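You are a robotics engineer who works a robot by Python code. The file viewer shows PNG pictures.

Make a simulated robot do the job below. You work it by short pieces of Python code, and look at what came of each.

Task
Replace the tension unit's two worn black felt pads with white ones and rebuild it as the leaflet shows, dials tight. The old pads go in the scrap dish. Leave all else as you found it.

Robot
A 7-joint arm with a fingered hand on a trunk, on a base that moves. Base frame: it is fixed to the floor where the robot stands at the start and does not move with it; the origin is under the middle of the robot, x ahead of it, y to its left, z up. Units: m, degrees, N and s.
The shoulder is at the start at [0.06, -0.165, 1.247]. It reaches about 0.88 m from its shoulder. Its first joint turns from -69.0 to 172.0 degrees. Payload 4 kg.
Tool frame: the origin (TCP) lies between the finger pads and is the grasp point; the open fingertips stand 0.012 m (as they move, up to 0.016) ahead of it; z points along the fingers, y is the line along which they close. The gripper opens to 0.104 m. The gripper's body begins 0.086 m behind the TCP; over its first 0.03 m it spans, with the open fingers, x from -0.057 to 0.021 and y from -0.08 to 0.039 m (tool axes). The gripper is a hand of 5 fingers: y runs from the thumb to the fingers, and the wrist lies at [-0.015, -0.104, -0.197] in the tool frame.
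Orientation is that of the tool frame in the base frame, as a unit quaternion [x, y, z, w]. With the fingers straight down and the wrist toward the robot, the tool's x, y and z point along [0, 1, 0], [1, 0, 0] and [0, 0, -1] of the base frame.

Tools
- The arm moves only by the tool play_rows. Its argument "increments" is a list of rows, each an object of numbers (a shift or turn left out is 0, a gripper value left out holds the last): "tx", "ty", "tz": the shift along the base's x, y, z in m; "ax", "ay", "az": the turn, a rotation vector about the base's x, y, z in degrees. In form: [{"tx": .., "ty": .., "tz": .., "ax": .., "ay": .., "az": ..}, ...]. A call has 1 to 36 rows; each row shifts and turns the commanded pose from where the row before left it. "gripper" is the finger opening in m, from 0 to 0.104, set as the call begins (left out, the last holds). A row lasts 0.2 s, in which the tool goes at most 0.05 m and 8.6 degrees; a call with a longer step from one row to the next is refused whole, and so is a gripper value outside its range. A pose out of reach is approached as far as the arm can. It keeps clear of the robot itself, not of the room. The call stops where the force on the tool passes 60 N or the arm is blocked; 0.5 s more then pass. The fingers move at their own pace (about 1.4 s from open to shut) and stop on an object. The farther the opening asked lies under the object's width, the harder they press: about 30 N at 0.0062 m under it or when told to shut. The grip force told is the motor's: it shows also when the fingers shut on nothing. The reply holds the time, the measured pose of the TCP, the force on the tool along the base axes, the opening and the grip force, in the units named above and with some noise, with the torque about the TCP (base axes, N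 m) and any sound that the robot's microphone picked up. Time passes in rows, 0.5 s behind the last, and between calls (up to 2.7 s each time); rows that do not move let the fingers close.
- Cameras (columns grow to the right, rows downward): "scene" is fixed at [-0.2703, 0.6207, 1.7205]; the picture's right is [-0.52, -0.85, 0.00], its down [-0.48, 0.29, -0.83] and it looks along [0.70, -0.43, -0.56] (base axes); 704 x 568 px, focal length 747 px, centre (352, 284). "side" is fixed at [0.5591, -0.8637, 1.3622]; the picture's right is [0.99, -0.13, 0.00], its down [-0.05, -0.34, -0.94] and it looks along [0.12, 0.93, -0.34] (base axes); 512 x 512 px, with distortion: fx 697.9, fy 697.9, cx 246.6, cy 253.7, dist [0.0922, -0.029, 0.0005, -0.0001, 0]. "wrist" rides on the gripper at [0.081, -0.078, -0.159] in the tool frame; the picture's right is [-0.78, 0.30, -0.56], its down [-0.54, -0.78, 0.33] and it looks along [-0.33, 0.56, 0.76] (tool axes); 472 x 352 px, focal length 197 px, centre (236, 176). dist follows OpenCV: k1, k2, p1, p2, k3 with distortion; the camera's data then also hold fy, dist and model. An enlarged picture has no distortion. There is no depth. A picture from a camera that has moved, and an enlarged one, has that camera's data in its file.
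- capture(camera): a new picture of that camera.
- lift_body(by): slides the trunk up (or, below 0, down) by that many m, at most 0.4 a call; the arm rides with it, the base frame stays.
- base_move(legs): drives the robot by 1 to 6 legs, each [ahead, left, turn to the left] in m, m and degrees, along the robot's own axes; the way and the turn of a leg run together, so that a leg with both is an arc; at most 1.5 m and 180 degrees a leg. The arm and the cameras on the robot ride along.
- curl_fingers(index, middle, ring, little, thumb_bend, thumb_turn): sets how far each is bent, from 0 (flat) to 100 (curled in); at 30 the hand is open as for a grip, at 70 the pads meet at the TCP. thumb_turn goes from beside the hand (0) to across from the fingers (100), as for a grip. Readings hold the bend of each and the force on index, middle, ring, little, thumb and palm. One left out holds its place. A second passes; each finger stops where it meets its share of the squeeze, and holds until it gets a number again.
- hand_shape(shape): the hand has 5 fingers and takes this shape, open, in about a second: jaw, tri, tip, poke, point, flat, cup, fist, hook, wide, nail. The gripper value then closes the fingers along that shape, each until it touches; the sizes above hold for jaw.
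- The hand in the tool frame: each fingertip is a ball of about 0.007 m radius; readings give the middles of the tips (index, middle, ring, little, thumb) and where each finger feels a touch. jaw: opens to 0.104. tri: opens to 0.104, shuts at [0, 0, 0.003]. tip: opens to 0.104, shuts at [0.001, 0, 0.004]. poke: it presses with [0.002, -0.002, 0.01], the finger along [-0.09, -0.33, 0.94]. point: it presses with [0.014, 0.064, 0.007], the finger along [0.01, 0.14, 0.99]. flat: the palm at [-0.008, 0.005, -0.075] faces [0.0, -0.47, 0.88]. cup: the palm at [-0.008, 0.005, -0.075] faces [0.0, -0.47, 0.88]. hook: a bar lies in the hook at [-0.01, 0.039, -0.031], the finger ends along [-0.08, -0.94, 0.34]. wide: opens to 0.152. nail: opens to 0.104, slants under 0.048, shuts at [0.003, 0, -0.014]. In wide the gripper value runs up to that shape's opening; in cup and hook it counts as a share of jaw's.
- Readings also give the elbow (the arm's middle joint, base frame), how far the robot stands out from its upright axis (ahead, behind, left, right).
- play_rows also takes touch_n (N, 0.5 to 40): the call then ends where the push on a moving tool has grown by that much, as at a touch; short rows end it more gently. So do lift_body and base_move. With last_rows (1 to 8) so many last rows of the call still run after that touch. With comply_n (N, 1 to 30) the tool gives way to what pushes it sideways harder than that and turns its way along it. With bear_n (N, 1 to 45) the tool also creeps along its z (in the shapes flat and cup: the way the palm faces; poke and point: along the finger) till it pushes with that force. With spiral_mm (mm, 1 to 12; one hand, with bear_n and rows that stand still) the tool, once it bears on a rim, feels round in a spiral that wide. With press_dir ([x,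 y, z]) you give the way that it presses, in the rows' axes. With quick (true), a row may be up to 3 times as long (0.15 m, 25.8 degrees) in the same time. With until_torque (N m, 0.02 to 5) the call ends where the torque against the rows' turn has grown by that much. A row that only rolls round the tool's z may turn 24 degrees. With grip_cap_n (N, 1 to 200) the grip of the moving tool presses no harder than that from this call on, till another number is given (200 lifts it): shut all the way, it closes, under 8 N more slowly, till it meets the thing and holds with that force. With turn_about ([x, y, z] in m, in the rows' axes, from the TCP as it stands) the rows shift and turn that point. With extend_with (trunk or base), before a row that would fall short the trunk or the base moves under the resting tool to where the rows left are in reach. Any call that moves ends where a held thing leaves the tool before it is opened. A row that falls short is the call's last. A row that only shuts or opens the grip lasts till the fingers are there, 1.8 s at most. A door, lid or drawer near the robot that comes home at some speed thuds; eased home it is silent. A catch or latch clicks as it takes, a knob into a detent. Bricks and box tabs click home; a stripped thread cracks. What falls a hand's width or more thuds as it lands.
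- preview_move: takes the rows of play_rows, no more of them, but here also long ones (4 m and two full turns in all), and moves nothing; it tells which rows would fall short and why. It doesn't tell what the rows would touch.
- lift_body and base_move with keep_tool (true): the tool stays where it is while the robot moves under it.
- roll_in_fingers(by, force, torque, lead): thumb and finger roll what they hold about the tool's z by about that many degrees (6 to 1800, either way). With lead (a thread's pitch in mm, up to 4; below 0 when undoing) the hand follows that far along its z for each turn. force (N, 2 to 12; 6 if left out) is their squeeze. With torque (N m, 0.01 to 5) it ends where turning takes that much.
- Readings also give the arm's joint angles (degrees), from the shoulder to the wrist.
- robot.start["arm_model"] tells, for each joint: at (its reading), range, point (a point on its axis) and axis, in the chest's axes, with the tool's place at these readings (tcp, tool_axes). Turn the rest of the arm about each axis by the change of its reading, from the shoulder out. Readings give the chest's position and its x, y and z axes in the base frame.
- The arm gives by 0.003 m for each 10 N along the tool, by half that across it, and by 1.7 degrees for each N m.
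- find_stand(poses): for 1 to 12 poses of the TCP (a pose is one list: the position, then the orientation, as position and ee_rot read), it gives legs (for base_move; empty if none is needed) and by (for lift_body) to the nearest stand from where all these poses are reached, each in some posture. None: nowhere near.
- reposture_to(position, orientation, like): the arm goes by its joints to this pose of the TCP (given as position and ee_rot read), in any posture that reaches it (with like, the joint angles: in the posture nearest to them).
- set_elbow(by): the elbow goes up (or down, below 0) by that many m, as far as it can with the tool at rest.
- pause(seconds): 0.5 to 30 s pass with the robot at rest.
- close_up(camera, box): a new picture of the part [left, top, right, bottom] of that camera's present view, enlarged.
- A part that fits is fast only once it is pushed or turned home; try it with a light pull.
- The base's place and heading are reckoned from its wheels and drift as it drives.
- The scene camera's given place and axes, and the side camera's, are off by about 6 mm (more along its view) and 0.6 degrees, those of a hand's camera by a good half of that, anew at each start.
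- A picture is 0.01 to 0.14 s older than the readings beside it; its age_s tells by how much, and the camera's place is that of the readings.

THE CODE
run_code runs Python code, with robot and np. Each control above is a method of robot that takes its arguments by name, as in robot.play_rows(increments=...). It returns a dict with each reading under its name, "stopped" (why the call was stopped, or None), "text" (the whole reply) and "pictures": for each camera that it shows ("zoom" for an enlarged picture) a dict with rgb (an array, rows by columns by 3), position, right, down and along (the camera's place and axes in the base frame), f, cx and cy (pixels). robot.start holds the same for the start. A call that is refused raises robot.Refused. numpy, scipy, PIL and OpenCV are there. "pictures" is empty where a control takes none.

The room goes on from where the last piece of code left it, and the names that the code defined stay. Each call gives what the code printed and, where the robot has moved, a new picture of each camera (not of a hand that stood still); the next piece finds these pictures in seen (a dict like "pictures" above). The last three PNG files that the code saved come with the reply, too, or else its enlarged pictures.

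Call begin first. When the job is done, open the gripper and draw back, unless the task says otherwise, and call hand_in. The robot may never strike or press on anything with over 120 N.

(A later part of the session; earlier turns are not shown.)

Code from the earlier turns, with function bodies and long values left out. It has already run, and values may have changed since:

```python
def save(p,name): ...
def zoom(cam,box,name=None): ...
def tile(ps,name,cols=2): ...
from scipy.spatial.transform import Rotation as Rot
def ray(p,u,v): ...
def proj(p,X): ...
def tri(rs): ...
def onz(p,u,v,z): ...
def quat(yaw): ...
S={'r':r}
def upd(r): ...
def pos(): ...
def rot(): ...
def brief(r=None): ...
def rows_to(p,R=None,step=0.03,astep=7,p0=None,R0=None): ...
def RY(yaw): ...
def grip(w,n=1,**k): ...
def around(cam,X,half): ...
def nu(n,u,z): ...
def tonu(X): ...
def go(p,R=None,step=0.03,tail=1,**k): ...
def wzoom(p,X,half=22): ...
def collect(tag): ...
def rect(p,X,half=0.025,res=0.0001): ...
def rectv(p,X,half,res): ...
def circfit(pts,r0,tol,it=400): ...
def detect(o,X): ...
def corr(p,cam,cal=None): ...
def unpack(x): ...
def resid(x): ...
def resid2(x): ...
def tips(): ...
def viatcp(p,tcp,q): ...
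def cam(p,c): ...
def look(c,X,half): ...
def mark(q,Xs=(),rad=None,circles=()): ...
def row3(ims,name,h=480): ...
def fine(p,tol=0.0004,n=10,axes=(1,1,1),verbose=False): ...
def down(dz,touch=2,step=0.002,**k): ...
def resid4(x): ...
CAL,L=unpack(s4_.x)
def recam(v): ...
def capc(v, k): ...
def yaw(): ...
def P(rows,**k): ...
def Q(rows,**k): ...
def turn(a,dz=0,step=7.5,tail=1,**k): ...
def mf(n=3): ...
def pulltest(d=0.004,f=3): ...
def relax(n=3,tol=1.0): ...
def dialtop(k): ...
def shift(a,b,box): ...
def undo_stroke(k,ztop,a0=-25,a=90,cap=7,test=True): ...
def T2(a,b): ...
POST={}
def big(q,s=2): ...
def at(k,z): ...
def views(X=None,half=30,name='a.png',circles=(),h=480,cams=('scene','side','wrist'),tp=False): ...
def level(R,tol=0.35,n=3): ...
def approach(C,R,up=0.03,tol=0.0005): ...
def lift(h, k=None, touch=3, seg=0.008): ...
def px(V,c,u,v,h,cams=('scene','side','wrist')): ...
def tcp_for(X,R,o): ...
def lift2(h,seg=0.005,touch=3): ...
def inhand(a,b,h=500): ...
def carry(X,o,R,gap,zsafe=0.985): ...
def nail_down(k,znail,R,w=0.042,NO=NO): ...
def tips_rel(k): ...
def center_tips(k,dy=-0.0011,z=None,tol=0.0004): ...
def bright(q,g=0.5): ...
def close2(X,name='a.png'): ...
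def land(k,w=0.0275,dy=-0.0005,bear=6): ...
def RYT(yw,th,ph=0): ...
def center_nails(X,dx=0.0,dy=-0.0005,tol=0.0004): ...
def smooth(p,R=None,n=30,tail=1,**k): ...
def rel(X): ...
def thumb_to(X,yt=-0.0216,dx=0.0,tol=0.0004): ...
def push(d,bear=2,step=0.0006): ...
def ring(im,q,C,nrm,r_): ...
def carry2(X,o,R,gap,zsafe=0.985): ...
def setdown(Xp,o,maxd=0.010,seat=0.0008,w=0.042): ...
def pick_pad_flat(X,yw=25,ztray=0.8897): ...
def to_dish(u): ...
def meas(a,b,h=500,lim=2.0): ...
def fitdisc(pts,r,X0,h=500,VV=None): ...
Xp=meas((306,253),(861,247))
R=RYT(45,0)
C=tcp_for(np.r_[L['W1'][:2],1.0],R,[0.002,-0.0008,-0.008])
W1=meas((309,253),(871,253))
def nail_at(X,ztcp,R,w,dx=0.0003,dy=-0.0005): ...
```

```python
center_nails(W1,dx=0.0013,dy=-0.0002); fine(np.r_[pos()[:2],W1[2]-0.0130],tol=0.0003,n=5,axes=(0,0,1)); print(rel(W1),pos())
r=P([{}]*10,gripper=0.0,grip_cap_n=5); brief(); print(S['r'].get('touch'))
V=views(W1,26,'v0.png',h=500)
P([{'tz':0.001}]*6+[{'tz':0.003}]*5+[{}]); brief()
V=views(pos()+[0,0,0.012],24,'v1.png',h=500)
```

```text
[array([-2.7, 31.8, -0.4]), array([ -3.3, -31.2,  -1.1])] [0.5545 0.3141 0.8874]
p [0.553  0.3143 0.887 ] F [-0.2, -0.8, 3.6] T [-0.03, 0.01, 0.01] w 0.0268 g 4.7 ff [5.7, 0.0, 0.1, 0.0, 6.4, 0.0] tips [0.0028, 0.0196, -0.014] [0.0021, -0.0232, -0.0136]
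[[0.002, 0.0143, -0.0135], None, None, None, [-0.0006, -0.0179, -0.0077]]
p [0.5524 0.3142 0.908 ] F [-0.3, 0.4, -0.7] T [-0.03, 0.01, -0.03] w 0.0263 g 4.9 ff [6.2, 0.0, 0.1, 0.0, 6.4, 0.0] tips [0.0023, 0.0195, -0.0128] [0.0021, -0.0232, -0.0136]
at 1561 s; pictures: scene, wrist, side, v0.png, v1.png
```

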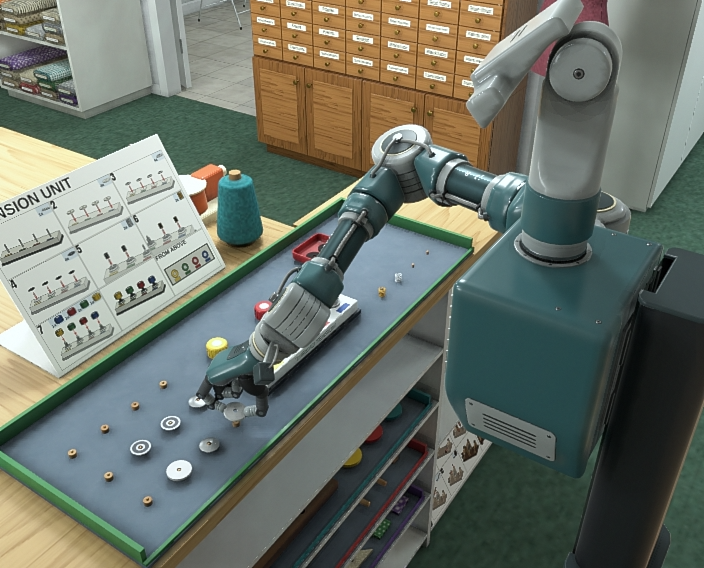

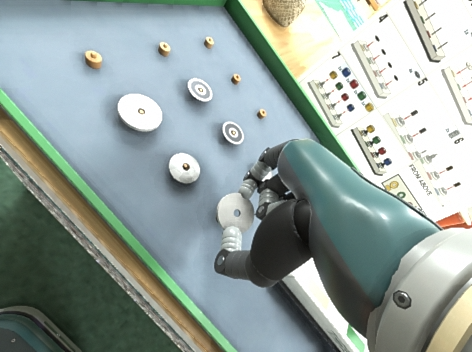

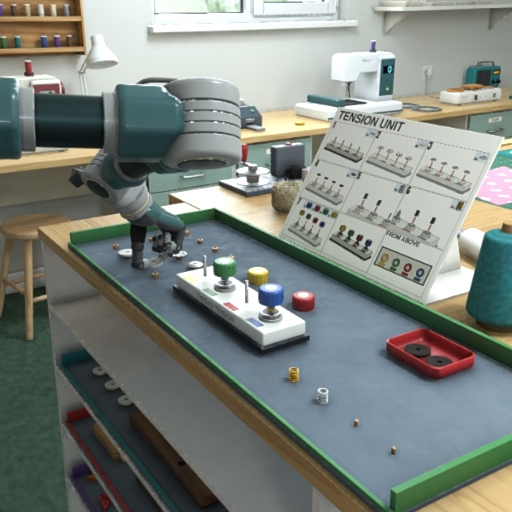

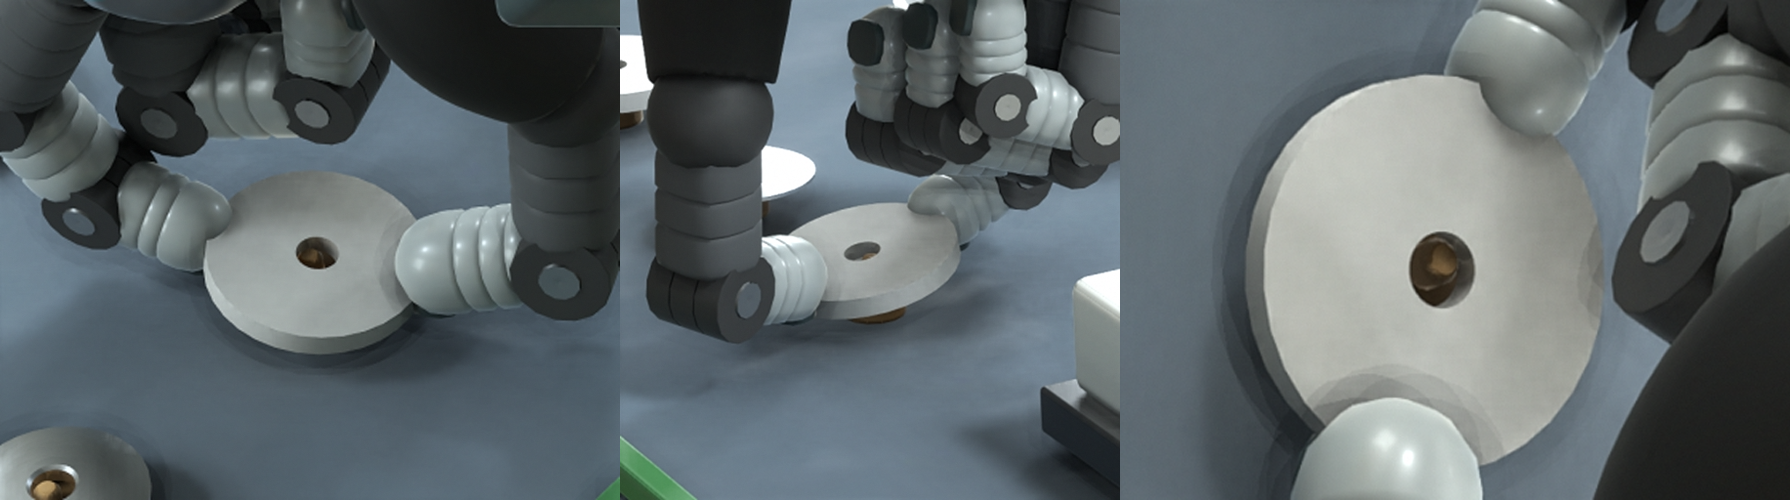

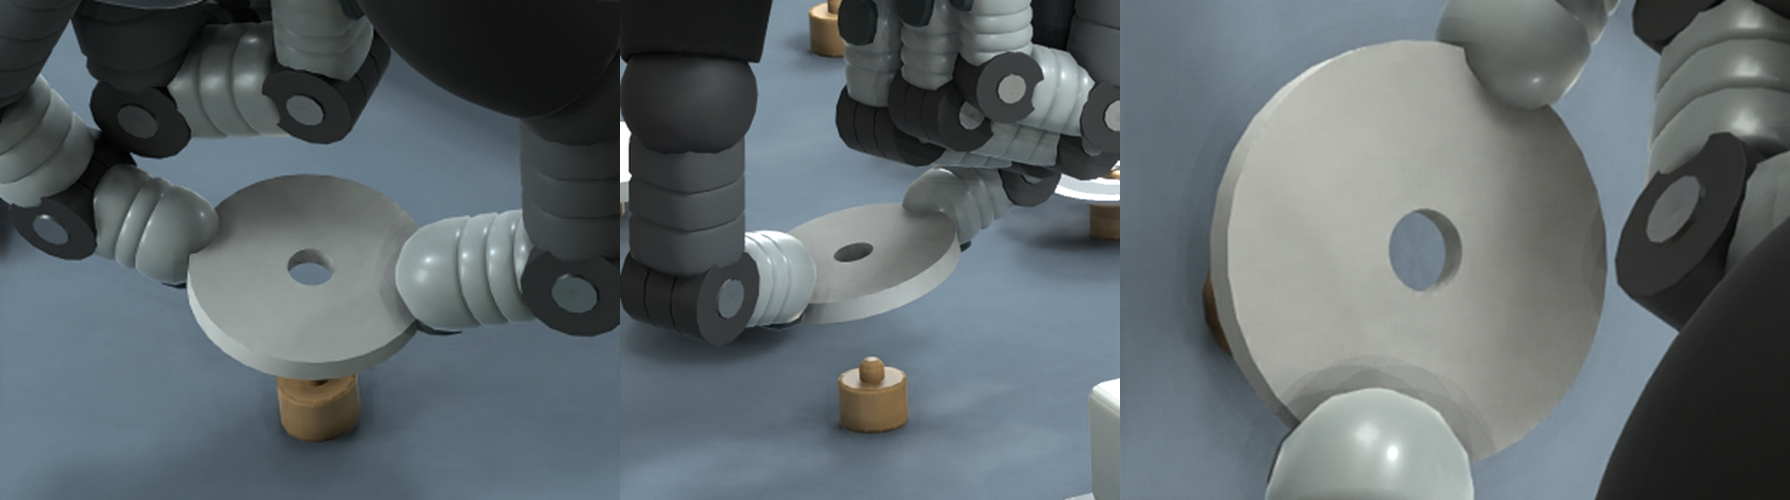

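```python
c,n=fitdisc({'scene':[(188,265),(205,312),(250,348),(310,362),(370,351),(410,322),(235,192),(300,174),(360,185),(400,213)],
 'wrist':[(1227,240),(1245,150),(1300,78),(1400,42),(1250,352),(1290,415),(1605,280),(1580,385),(1530,445),(1585,170)],
 'side':[(800,224),(850,208),(890,203),(955,238),(940,268),(900,290),(850,302),(820,303)]},0.018,pos()+[0,0,0.011])
o=inhand((311,267),(853,252))
```

```text
centre [0.5497 0.3152 0.92  ] tool [  2.63  -1.23 -11.96] n [-0.175 -0.104  0.979] tilt 11.7 n tool [ 0.049 -0.201 -0.978] rms 0.34 wshift [-0.83 -0.81]
in hand [  2.8   -1.54 -12.23] err 0.06
at 1561 s; pictures: none, as the robot has not moved
```

```python
def leveled(nt,yw):
    R0=RYT(yw,0); nb=R0.apply(nt); ax=np.cross(nb,[0,0,1]); s=np.linalg.norm(ax)
    return Rot.from_rotvec(ax/s*np.arcsin(s))*R0 if s>1e-6 else R0
nt=rot().inv().apply(n)
R=leveled(nt,45)
smooth(np.r_[pos()[:2],0.99],n=14,tail=0)
C=tcp_for(POST['Y']+[0,0,0.04],R,o)
smooth(C,R,n=16); level(R); brief(); print(S['r']['elbow'])
V=views(POST['Y']+[0,0,0.018],26,'v1.png',h=500)
```

```text
p [0.6338 0.2228 0.9887] F [-0.4, 0.3, 0.1] T [0.04, -0.01, -0.03] w 0.0266 g 5.2 ff [6.7, 0.0, 0.1, 0.1, 6.7, 0.0] tips [0.0029, 0.0207, -0.0131] [0.0022, -0.0228, -0.0142]
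[0.5961, -0.15, 1.281]
at 1568 s; pictures: scene, wrist, side, v1.png
```

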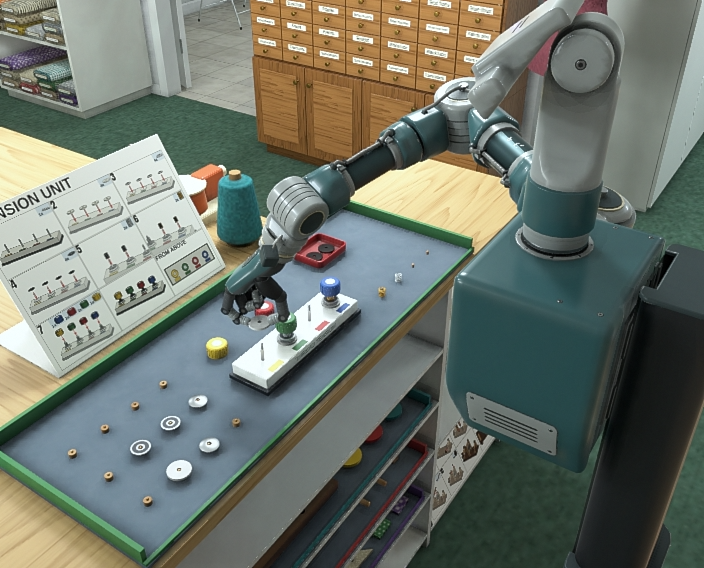

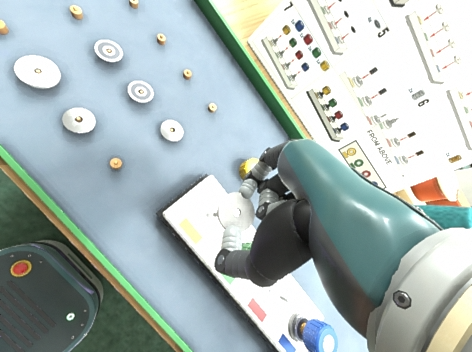

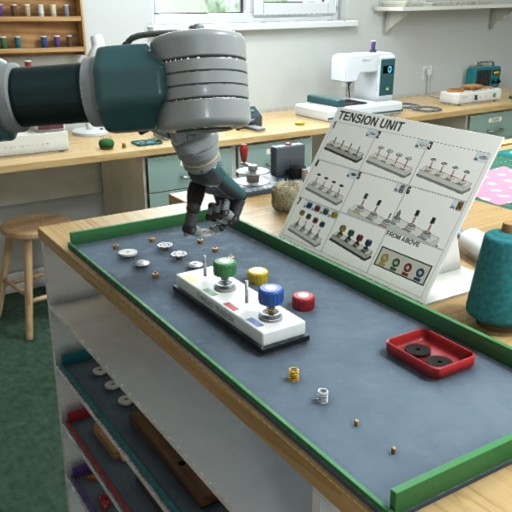

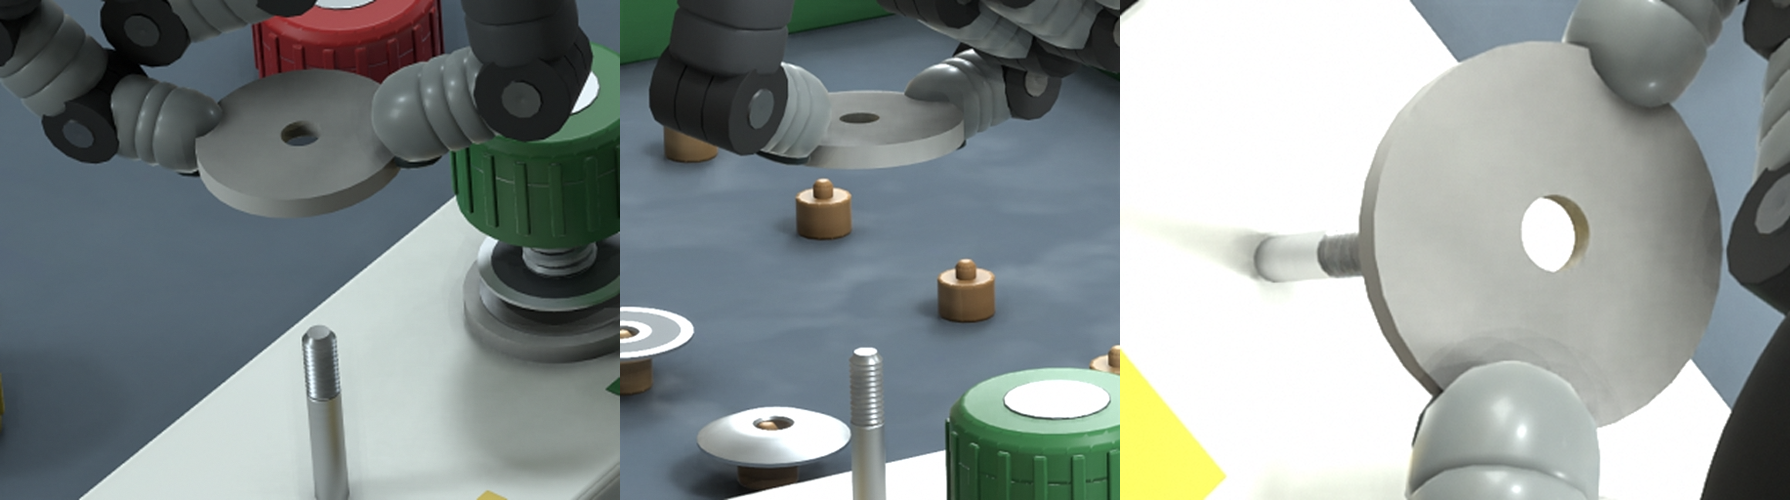

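```python
T=meas((319,332),(865,351)); print((T-POST['Y'])*1000); POST['Y']=T
o=inhand((299,133),(859,118))
def over(T,o,gap,tol=0.0004):
    C=tcp_for(T+[0,0,gap],rot(),o); d=pos()[2]-C[2]
    if d>0.006:
        fine(np.r_[C[:2],pos()[2]],tol=0.001,n=3,axes=(1,1,0)); r=down(d-0.002,2,0.003)
        if r['stopped']: print('STOP'); brief(); return
    fine(tcp_for(T+[0,0,gap],rot(),o),tol=tol,n=8,verbose=True)
over(T,o,0.0065)
V=views(T+[0,0,0.003],18,'v1.png',h=500)
```

```text
X [0.6336 0.2245 0.9591] err 0.16
[-0.3548 -0.1375  0.1556]
in hand [  2.03  -1.45 -12.95] err 0.47
fine 7 [-0.04 -1.04 -0.43]
at 1575 s; pictures: scene, wrist, side, v1.png
```

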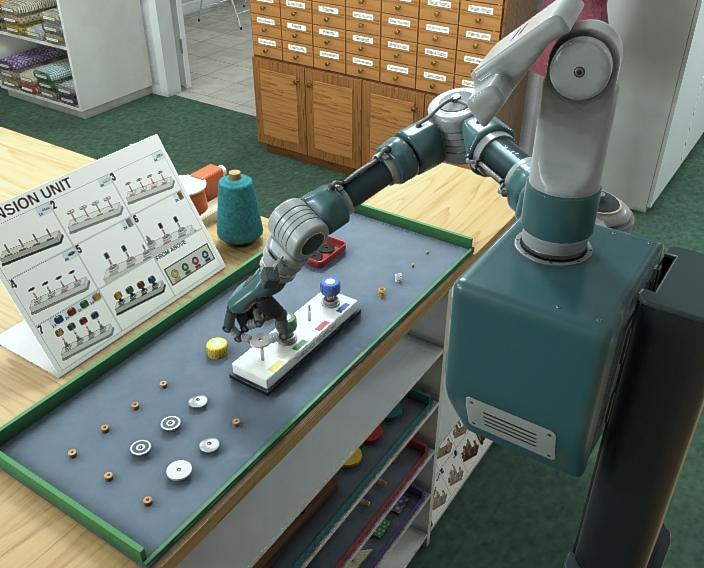

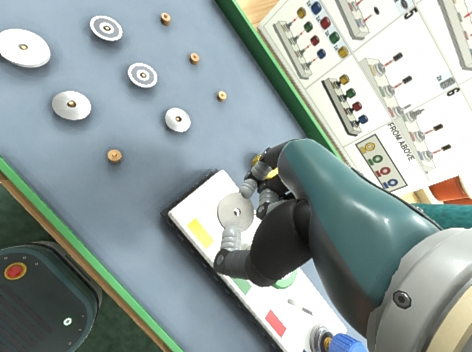

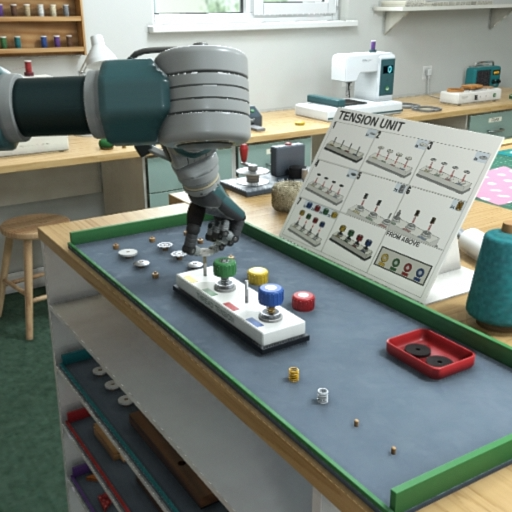

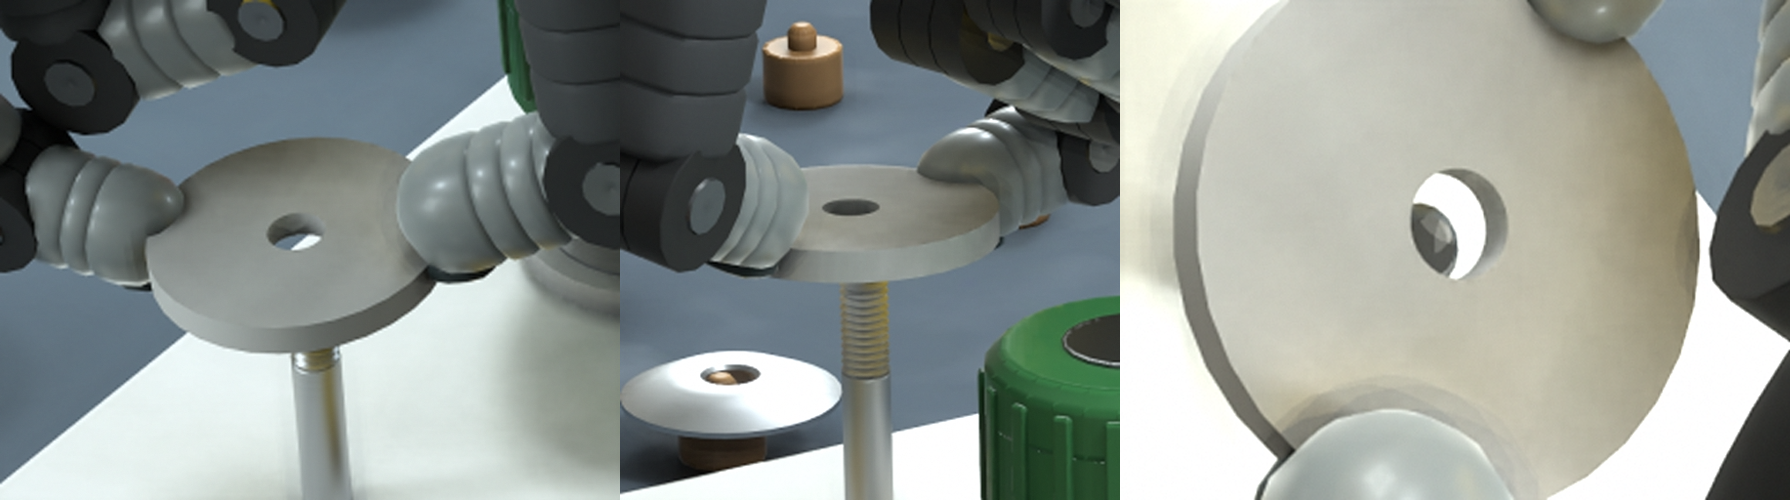

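```python
Xh=meas((294,231),(851,207)); print((Xh-T)*1000)
o=rot().inv().apply(Xh-pos()); print(o*1000)
fine(tcp_for(T+[0,0,0.0055],rot(),o),tol=0.0003,n=10,verbose=True)
V=views(T+[0,0,0.003],18,'v1.png',h=500)
```

```text
X [0.6326 0.2264 0.9667] err 0.3
[-1.0351  1.8864  7.605 ]
[  3.42    -1.7394 -13.5058]
fine 9 [ 0.54  0.41 -0.5 ]
at 1581 s; pictures: scene, wrist, side, v1.png
```

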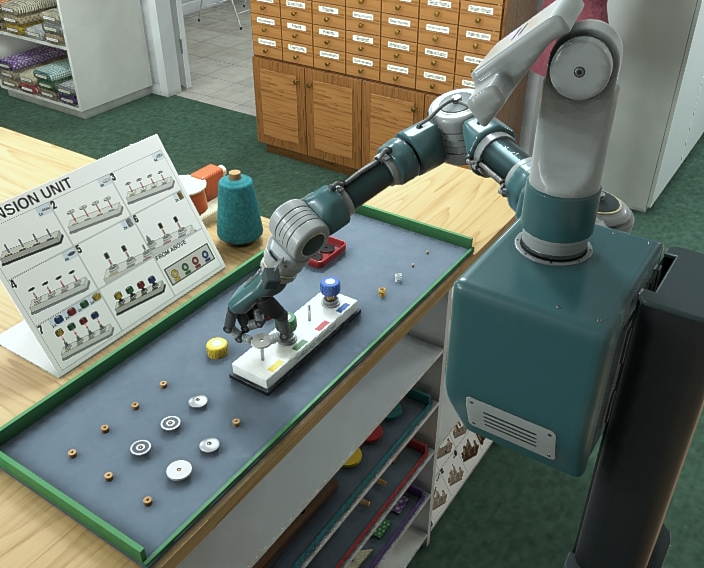

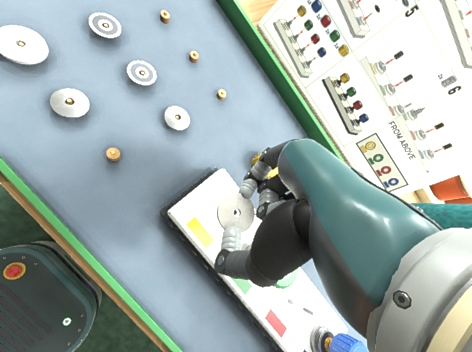

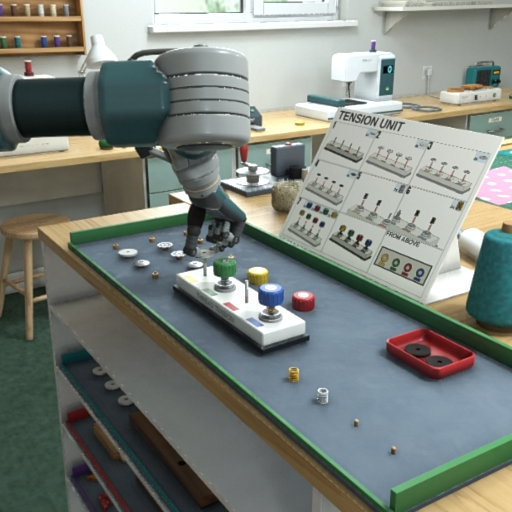

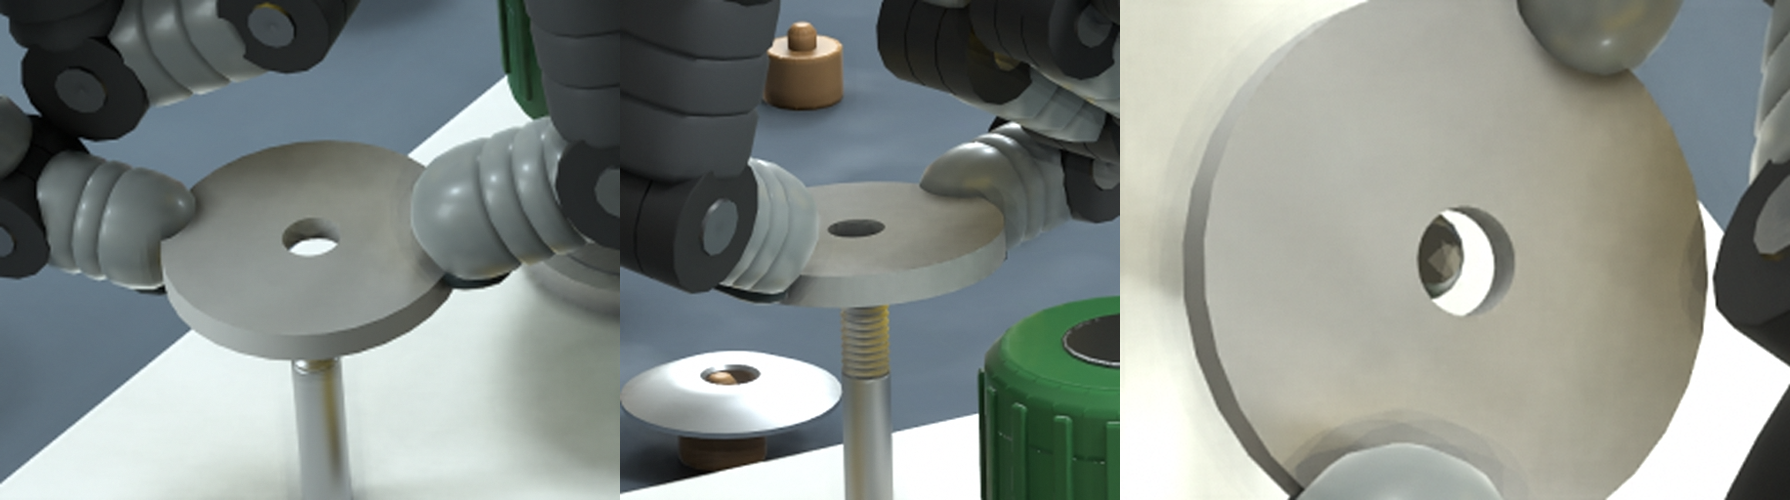

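```python
Xh=meas((311,237),(857,228)); print((Xh-T)*1000)
o=rot().inv().apply(Xh-pos())
def obj(o): return pos()+rot().apply(o)
def sink(T,o,zgoal,seg=0.002,touch=1.6,gain=0.5,maxit=30,fgain=0.0003):
    # lower until the object point o is at height zgoal; steer by reading, and by side force once there is some
    for i in range(maxit):
        e=obj(o)-T
        if obj(o)[2]<=zgoal+0.0003: return True
        d=np.clip(-e[:2]*gain,-0.0006,0.0006); dz=min(seg,obj(o)[2]-zgoal); k=max(1,int(np.ceil(dz/0.0008)))
        r=Q([{'tx':d[0]/k,'ty':d[1]/k,'tz':-dz/k}]*k,touch_n=touch); st=r['stopped']
        F=mf(3); e=obj(o)-T
        print((e*1000).round(1),F.round(1),'S' if st else '',end=' | ')
        if st and 'left' in st: print(st); return False
        if F[2]>1.0: return False
        if np.linalg.norm(F[:2])>0.9:
            d=np.clip(F[:2]*fgain,-0.0008,0.0008); Q([{'tx':d[0],'ty':d[1]}]); T=T+np.r_[d,0]
    return False
ok=sink(T,o,T[2]-0.004); print(ok); brief()
V=views(T,20,'v1.png',h=500)
```

```text
X [0.633  0.2241 0.9647] err 0.08
[-0.634  -0.3479  5.6063]
[-0.1  1.4  2.9] [-0.4  0.4  0. ]  | [-0.6 -0.5  1.3] [-0.2  0.2 -0.1]  | [-0.1 -0.4 -2. ] [ 0.  -0.2  0.2]  | [-0.4  0.7 -5.1] [-0.1  0.3 -0.2]  | True
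p [0.6345 0.2225 0.9407] F [0.6, -0.4, 0.4] T [-0.02, 0.03, -0.03] w 0.0265 g 5.2 ff [5.9, 0.0, 0.0, 0.1, 5.9, 0.0] tips [0.0019, 0.0211, -0.013] [0.0017, -0.0232, -0.015]
at 1588 s; pictures: scene, wrist, side, v1.png
```

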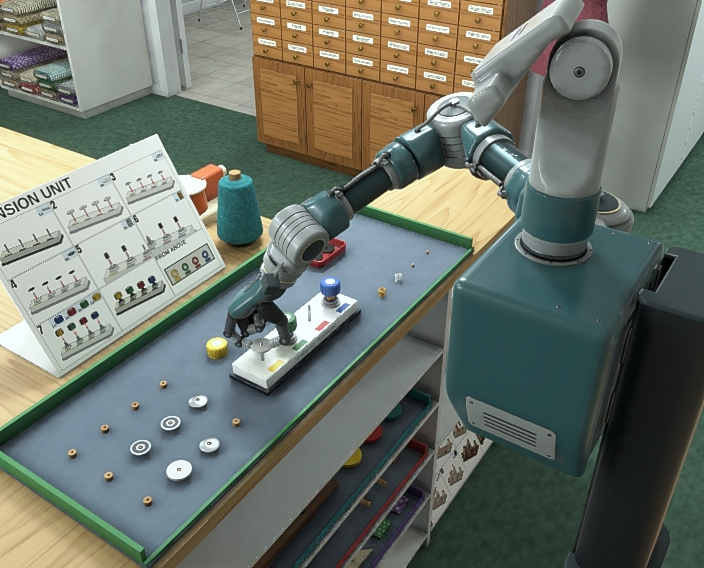

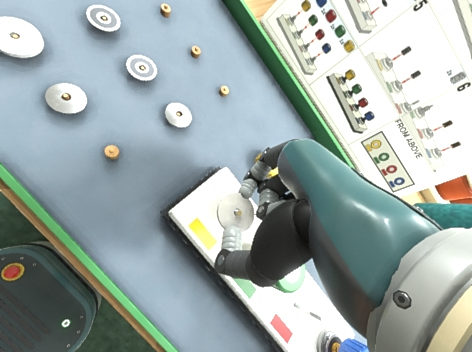

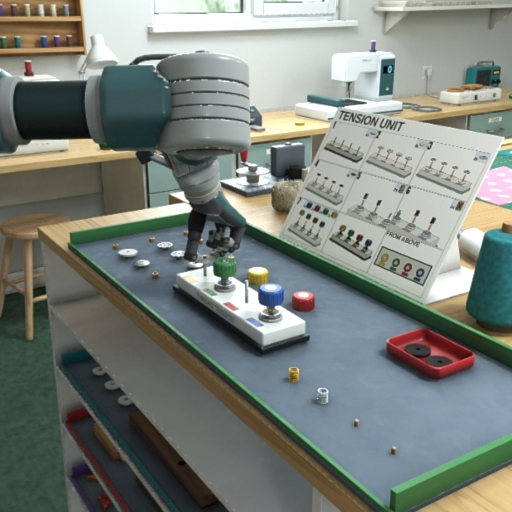

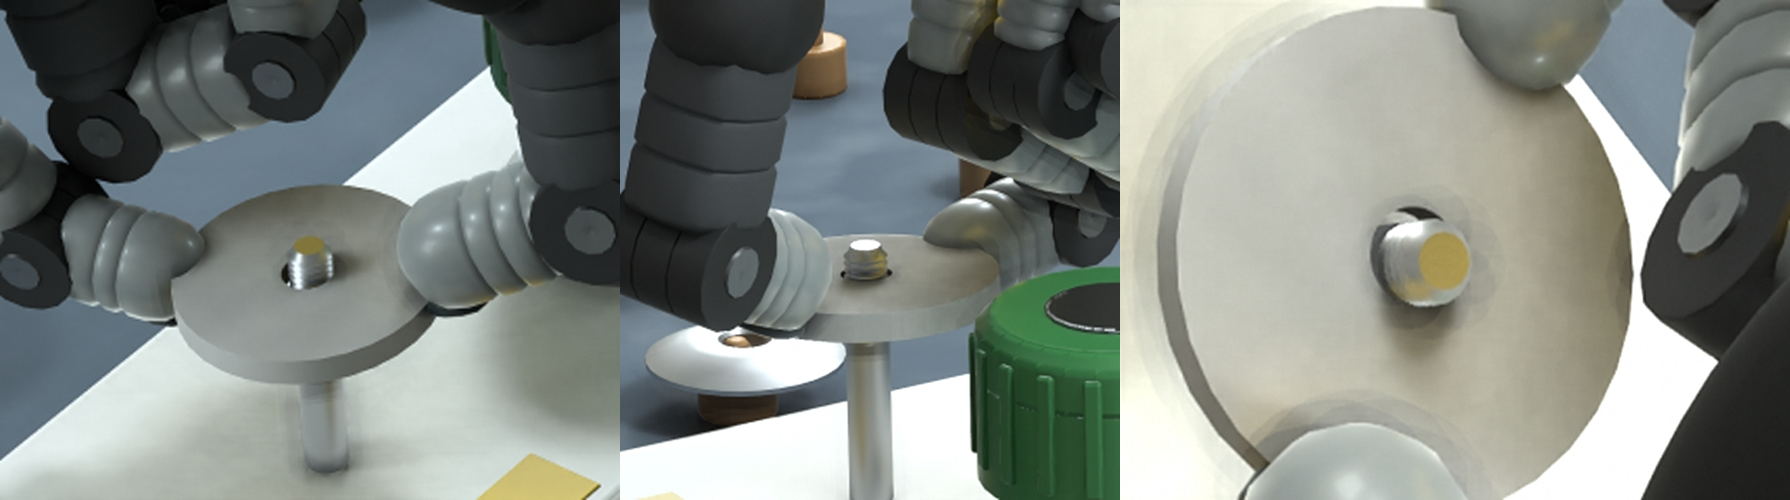

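```python
ok=sink(T,o,0.9275,seg=0.004,gain=0.3); print(ok); brief(); print(S['r'].get('touch'), obj(o))
V=views(at('Y',0.935),28,'v1.png',h=500)
```

```text
[-0.1  1.4 -8.5] [-0.4 -0.7  0.4]  | [ -0.1   1.7 -11.9] [-0.3 -0.5 -0. ]  | [  0.9   0.1 -15.1] [-0.9  0.5  0.6]  | [ -0.4   0.4 -17.6] [-0.4  0.  -0.2] S | [  0.3  -0.8 -20.4] [0.  0.5 0.1]  | [  0.    0.7 -25.3] [ 1.1  0.9 -0.1]  | [ -1.   -0.4 -26.8] [0.8 0.1 0. ] S | [ -0.9  -0.5 -26.8] [ 0.2  0.3 -0. ] S | [ -0.8  -0.3 -27.2] [0.4 0.  1.3] S | False
p [0.6342 0.2219 0.9186] F [1.2, 0.0, 1.7] T [0.01, -0.02, -0.02] w 0.0267 g 4.7 ff [7.6, 0.0, 0.0, 0.0, 6.1, 0.0] tips [0.0018, 0.0198, -0.0123] [0.0017, -0.0232, -0.015]
[[0.0034, 0.0171, -0.0115], None, None, None, [-0.0009, -0.0162, -0.0066]] [0.6329 0.2246 0.9319]
at 1606 s; pictures: scene, wrist, side, v1.png
```

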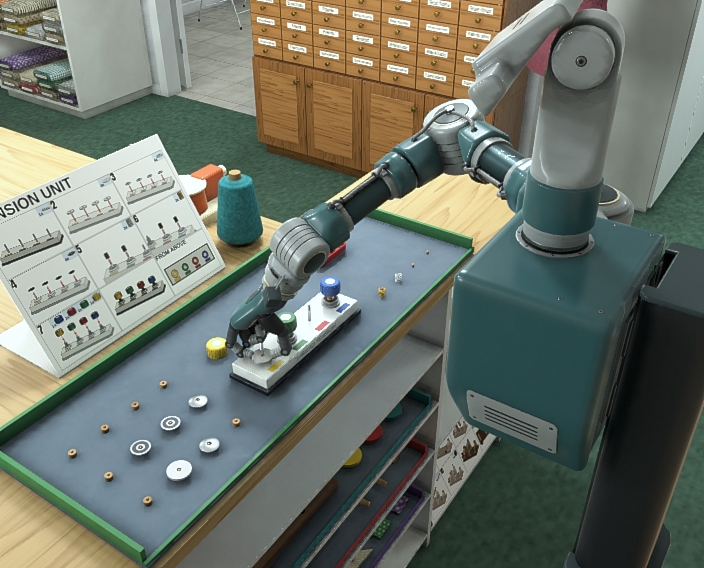

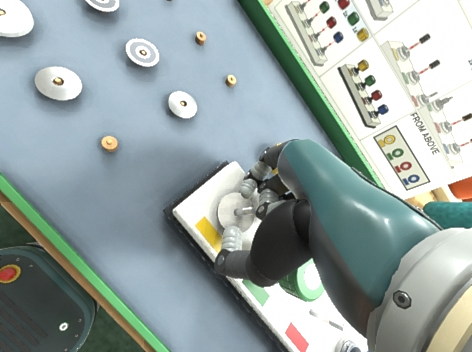

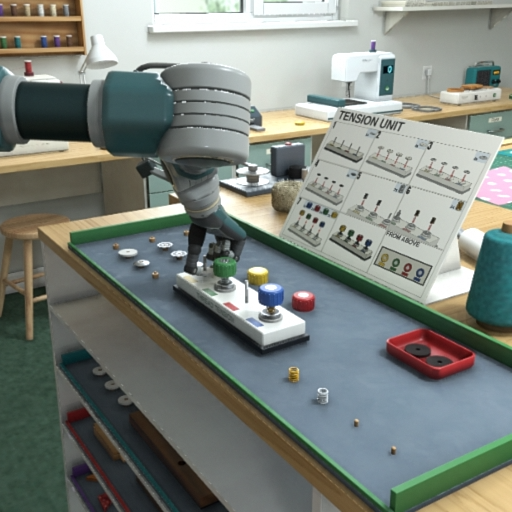

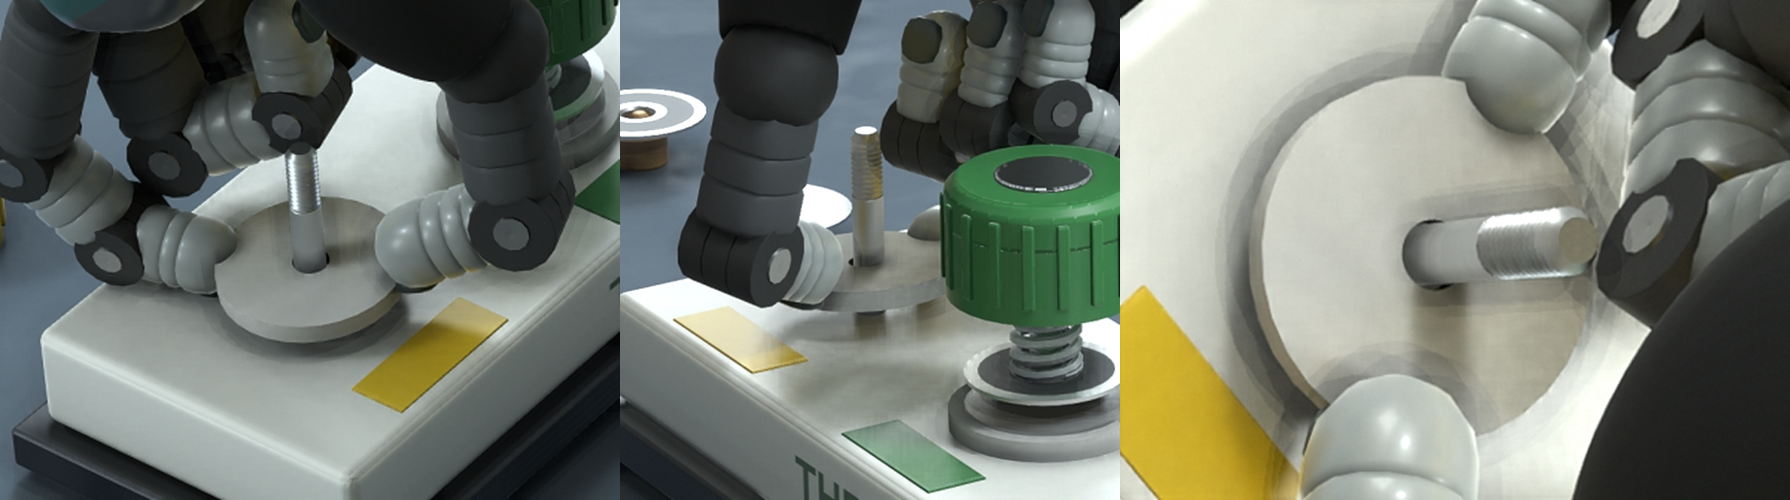

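```python
P([{'tz':0.001}]*2+[{}]); grip(0.040,3); brief()
V=views(at('Y',0.932),28,'v0.png',h=450)
r=P([{'tz':0.003}]*14,touch_n=2.5); brief()
smooth(np.r_[pos()[:2],0.992],n=6,tail=0)
R=RYT(45,0); C=tcp_for(np.r_[L['W2'][:2],1.0],R,[0.002,-0.0008,-0.008])
smooth(np.r_[C[:2],0.992],R,n=20)
Vy=views(at('Y',0.935),24,'v2.png',h=450,cams=('scene','side'))
V=views(L['W2'],24,'v1.png',h=500)
```

```text
p [0.6343 0.222  0.921 ] F [0.1, -0.2, 0.5] T [0.02, 0.0, 0.01] w 0.0408 g 0.0 ff [0.0, 0.0, 0.1, 0.0, 0.1, 0.0] tips [0.0009, 0.0276, -0.0133] [0.0015, -0.0283, -0.0148]
p [0.6333 0.2211 0.963 ] F [0.3, -0.2, 0.4] T [-0.02, 0.01, -0.01] w 0.0408 g 0.0 ff [0.0, 0.0, 0.0, 0.0, 0.0, 0.1] tips [0.0009, 0.0276, -0.0133] [0.0015, -0.0283, -0.0148]
at 1618 s; pictures: scene, wrist, side, v0.png, v2.png, v1.png
```

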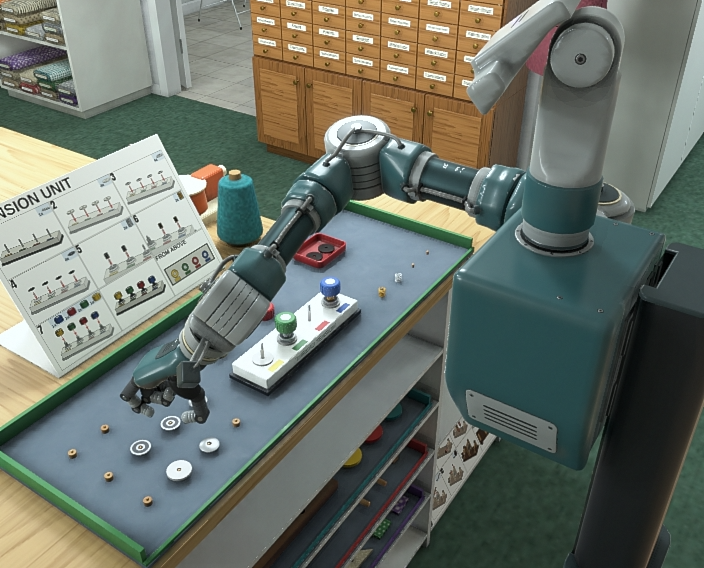

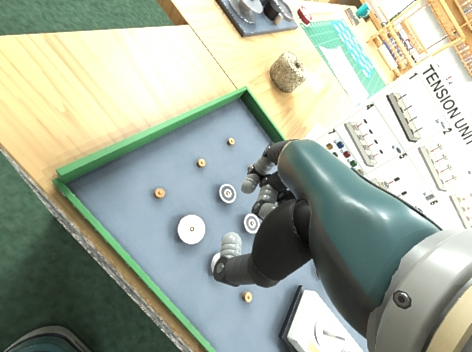

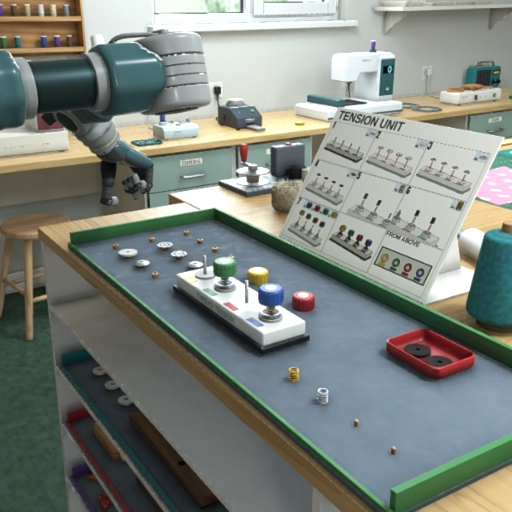

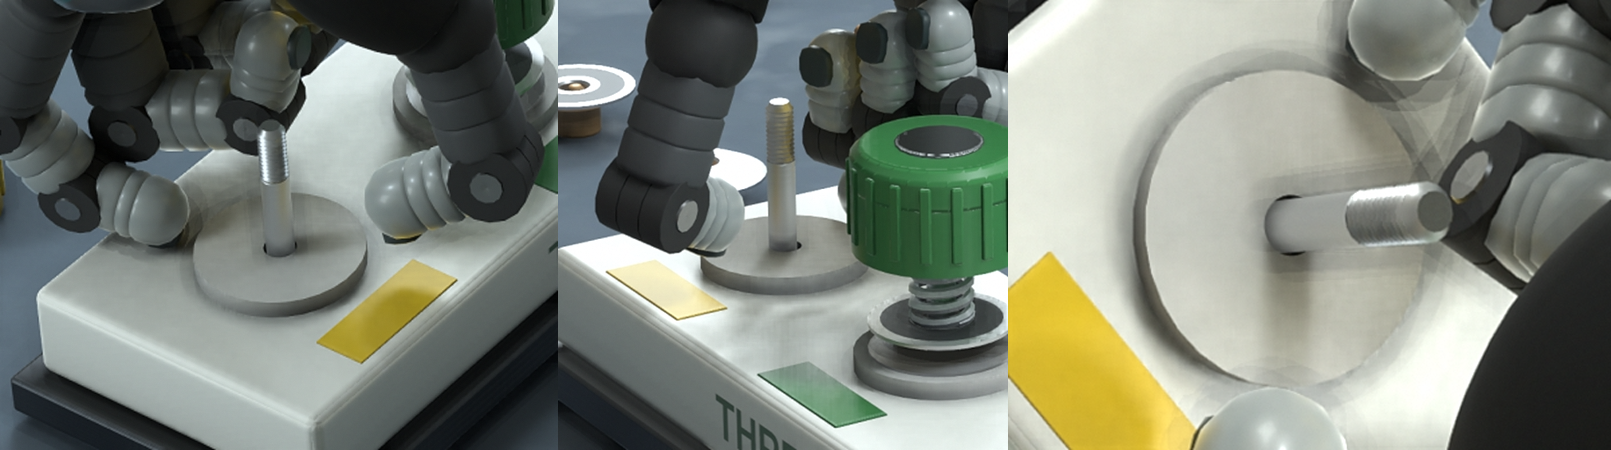

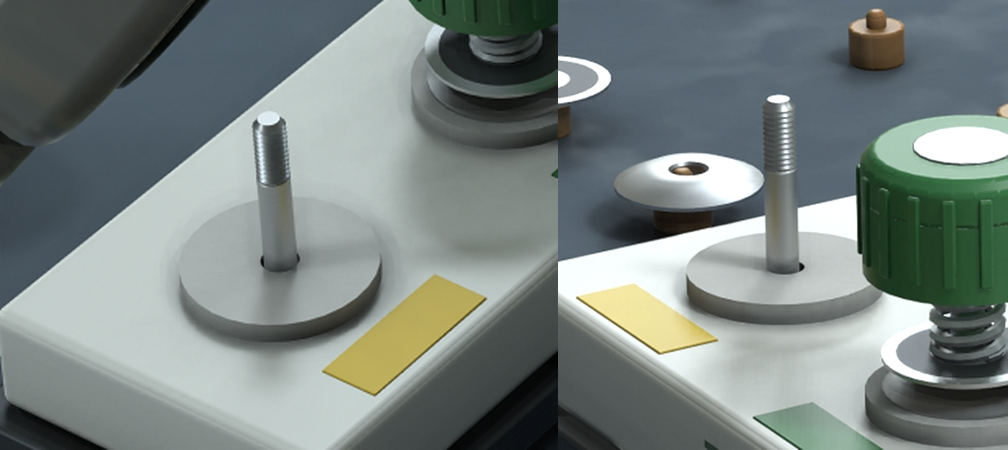

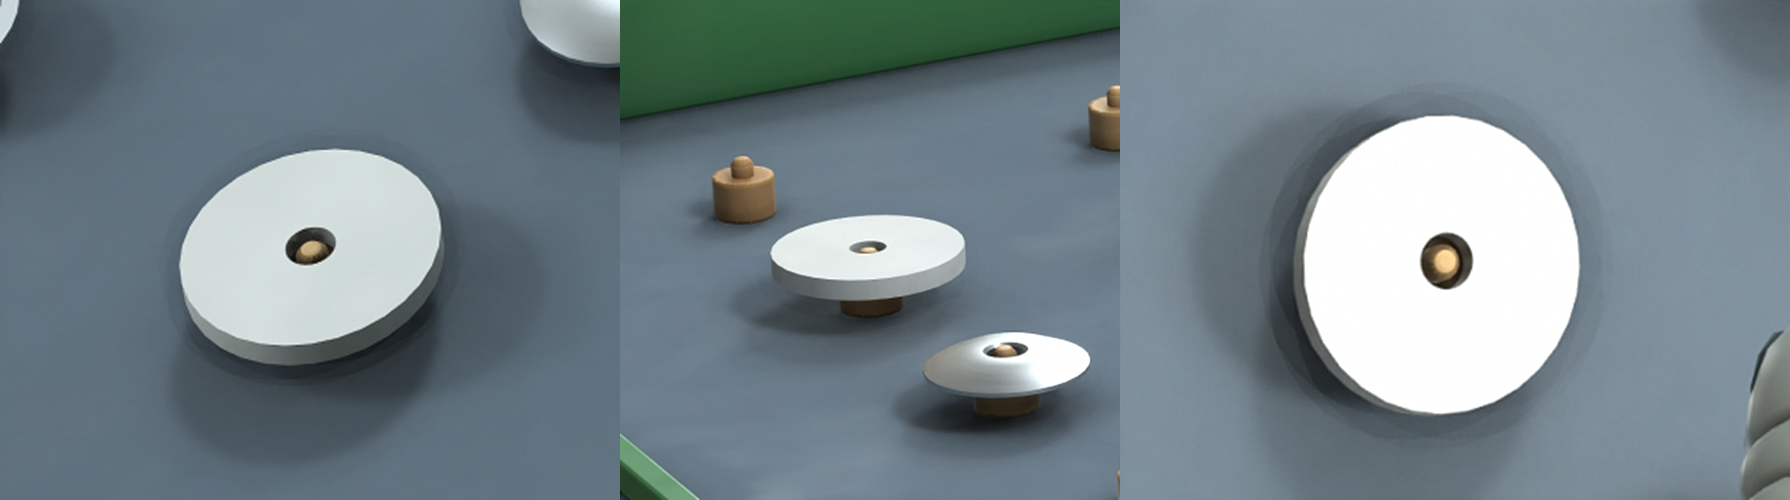

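```python
W2=meas((311,246),(868,247))
ok=nail_at(W2,W2[2]-0.0120,RYT(45,0),0.046,dx=0.0008,dy=-0.0002)
V=views(W2,28,'v2.png',h=400)
if ok:
    r=P([{}]*10,gripper=0.0,grip_cap_n=5); brief(); print(S['r'].get('touch'))
    V=views(W2,26,'v0.png',h=400)
    P([{'tz':0.001}]*6+[{'tz':0.003}]*5+[{}]); brief()
    V=views(pos()+[0,0,0.012],24,'v1.png',h=500)
```

```text
X [0.5021 0.4292 0.9005] err 0.02
[array([-1.7, 31.8, -1.9]), array([ -1.9, -29.9,  -2.9])] [0.5052 0.4283 0.8886]
p [0.5047 0.4282 0.8891] F [-0.1, -0.4, 1.6] T [-0.04, 0.05, 0.01] w 0.028 g 4.8 ff [5.6, 0.1, 0.0, 0.1, 6.0, 0.1] tips [0.0023, 0.0214, -0.0133] [0.0021, -0.0231, -0.0143]
[[0.0003, 0.0163, -0.0092], None, None, None, [-0.0011, -0.0168, -0.0082]]
p [0.504  0.428  0.9097] F [0.4, 0.6, 0.0] T [0.0, -0.04, -0.01] w 0.0278 g 4.9 ff [5.0, 0.1, 0.0, 0.0, 5.3, 0.1] tips [0.0023, 0.0214, -0.0133] [0.002, -0.0235, -0.0137]
at 1644 s; pictures: scene, wrist, side, v2.png, v0.png, v1.png
```

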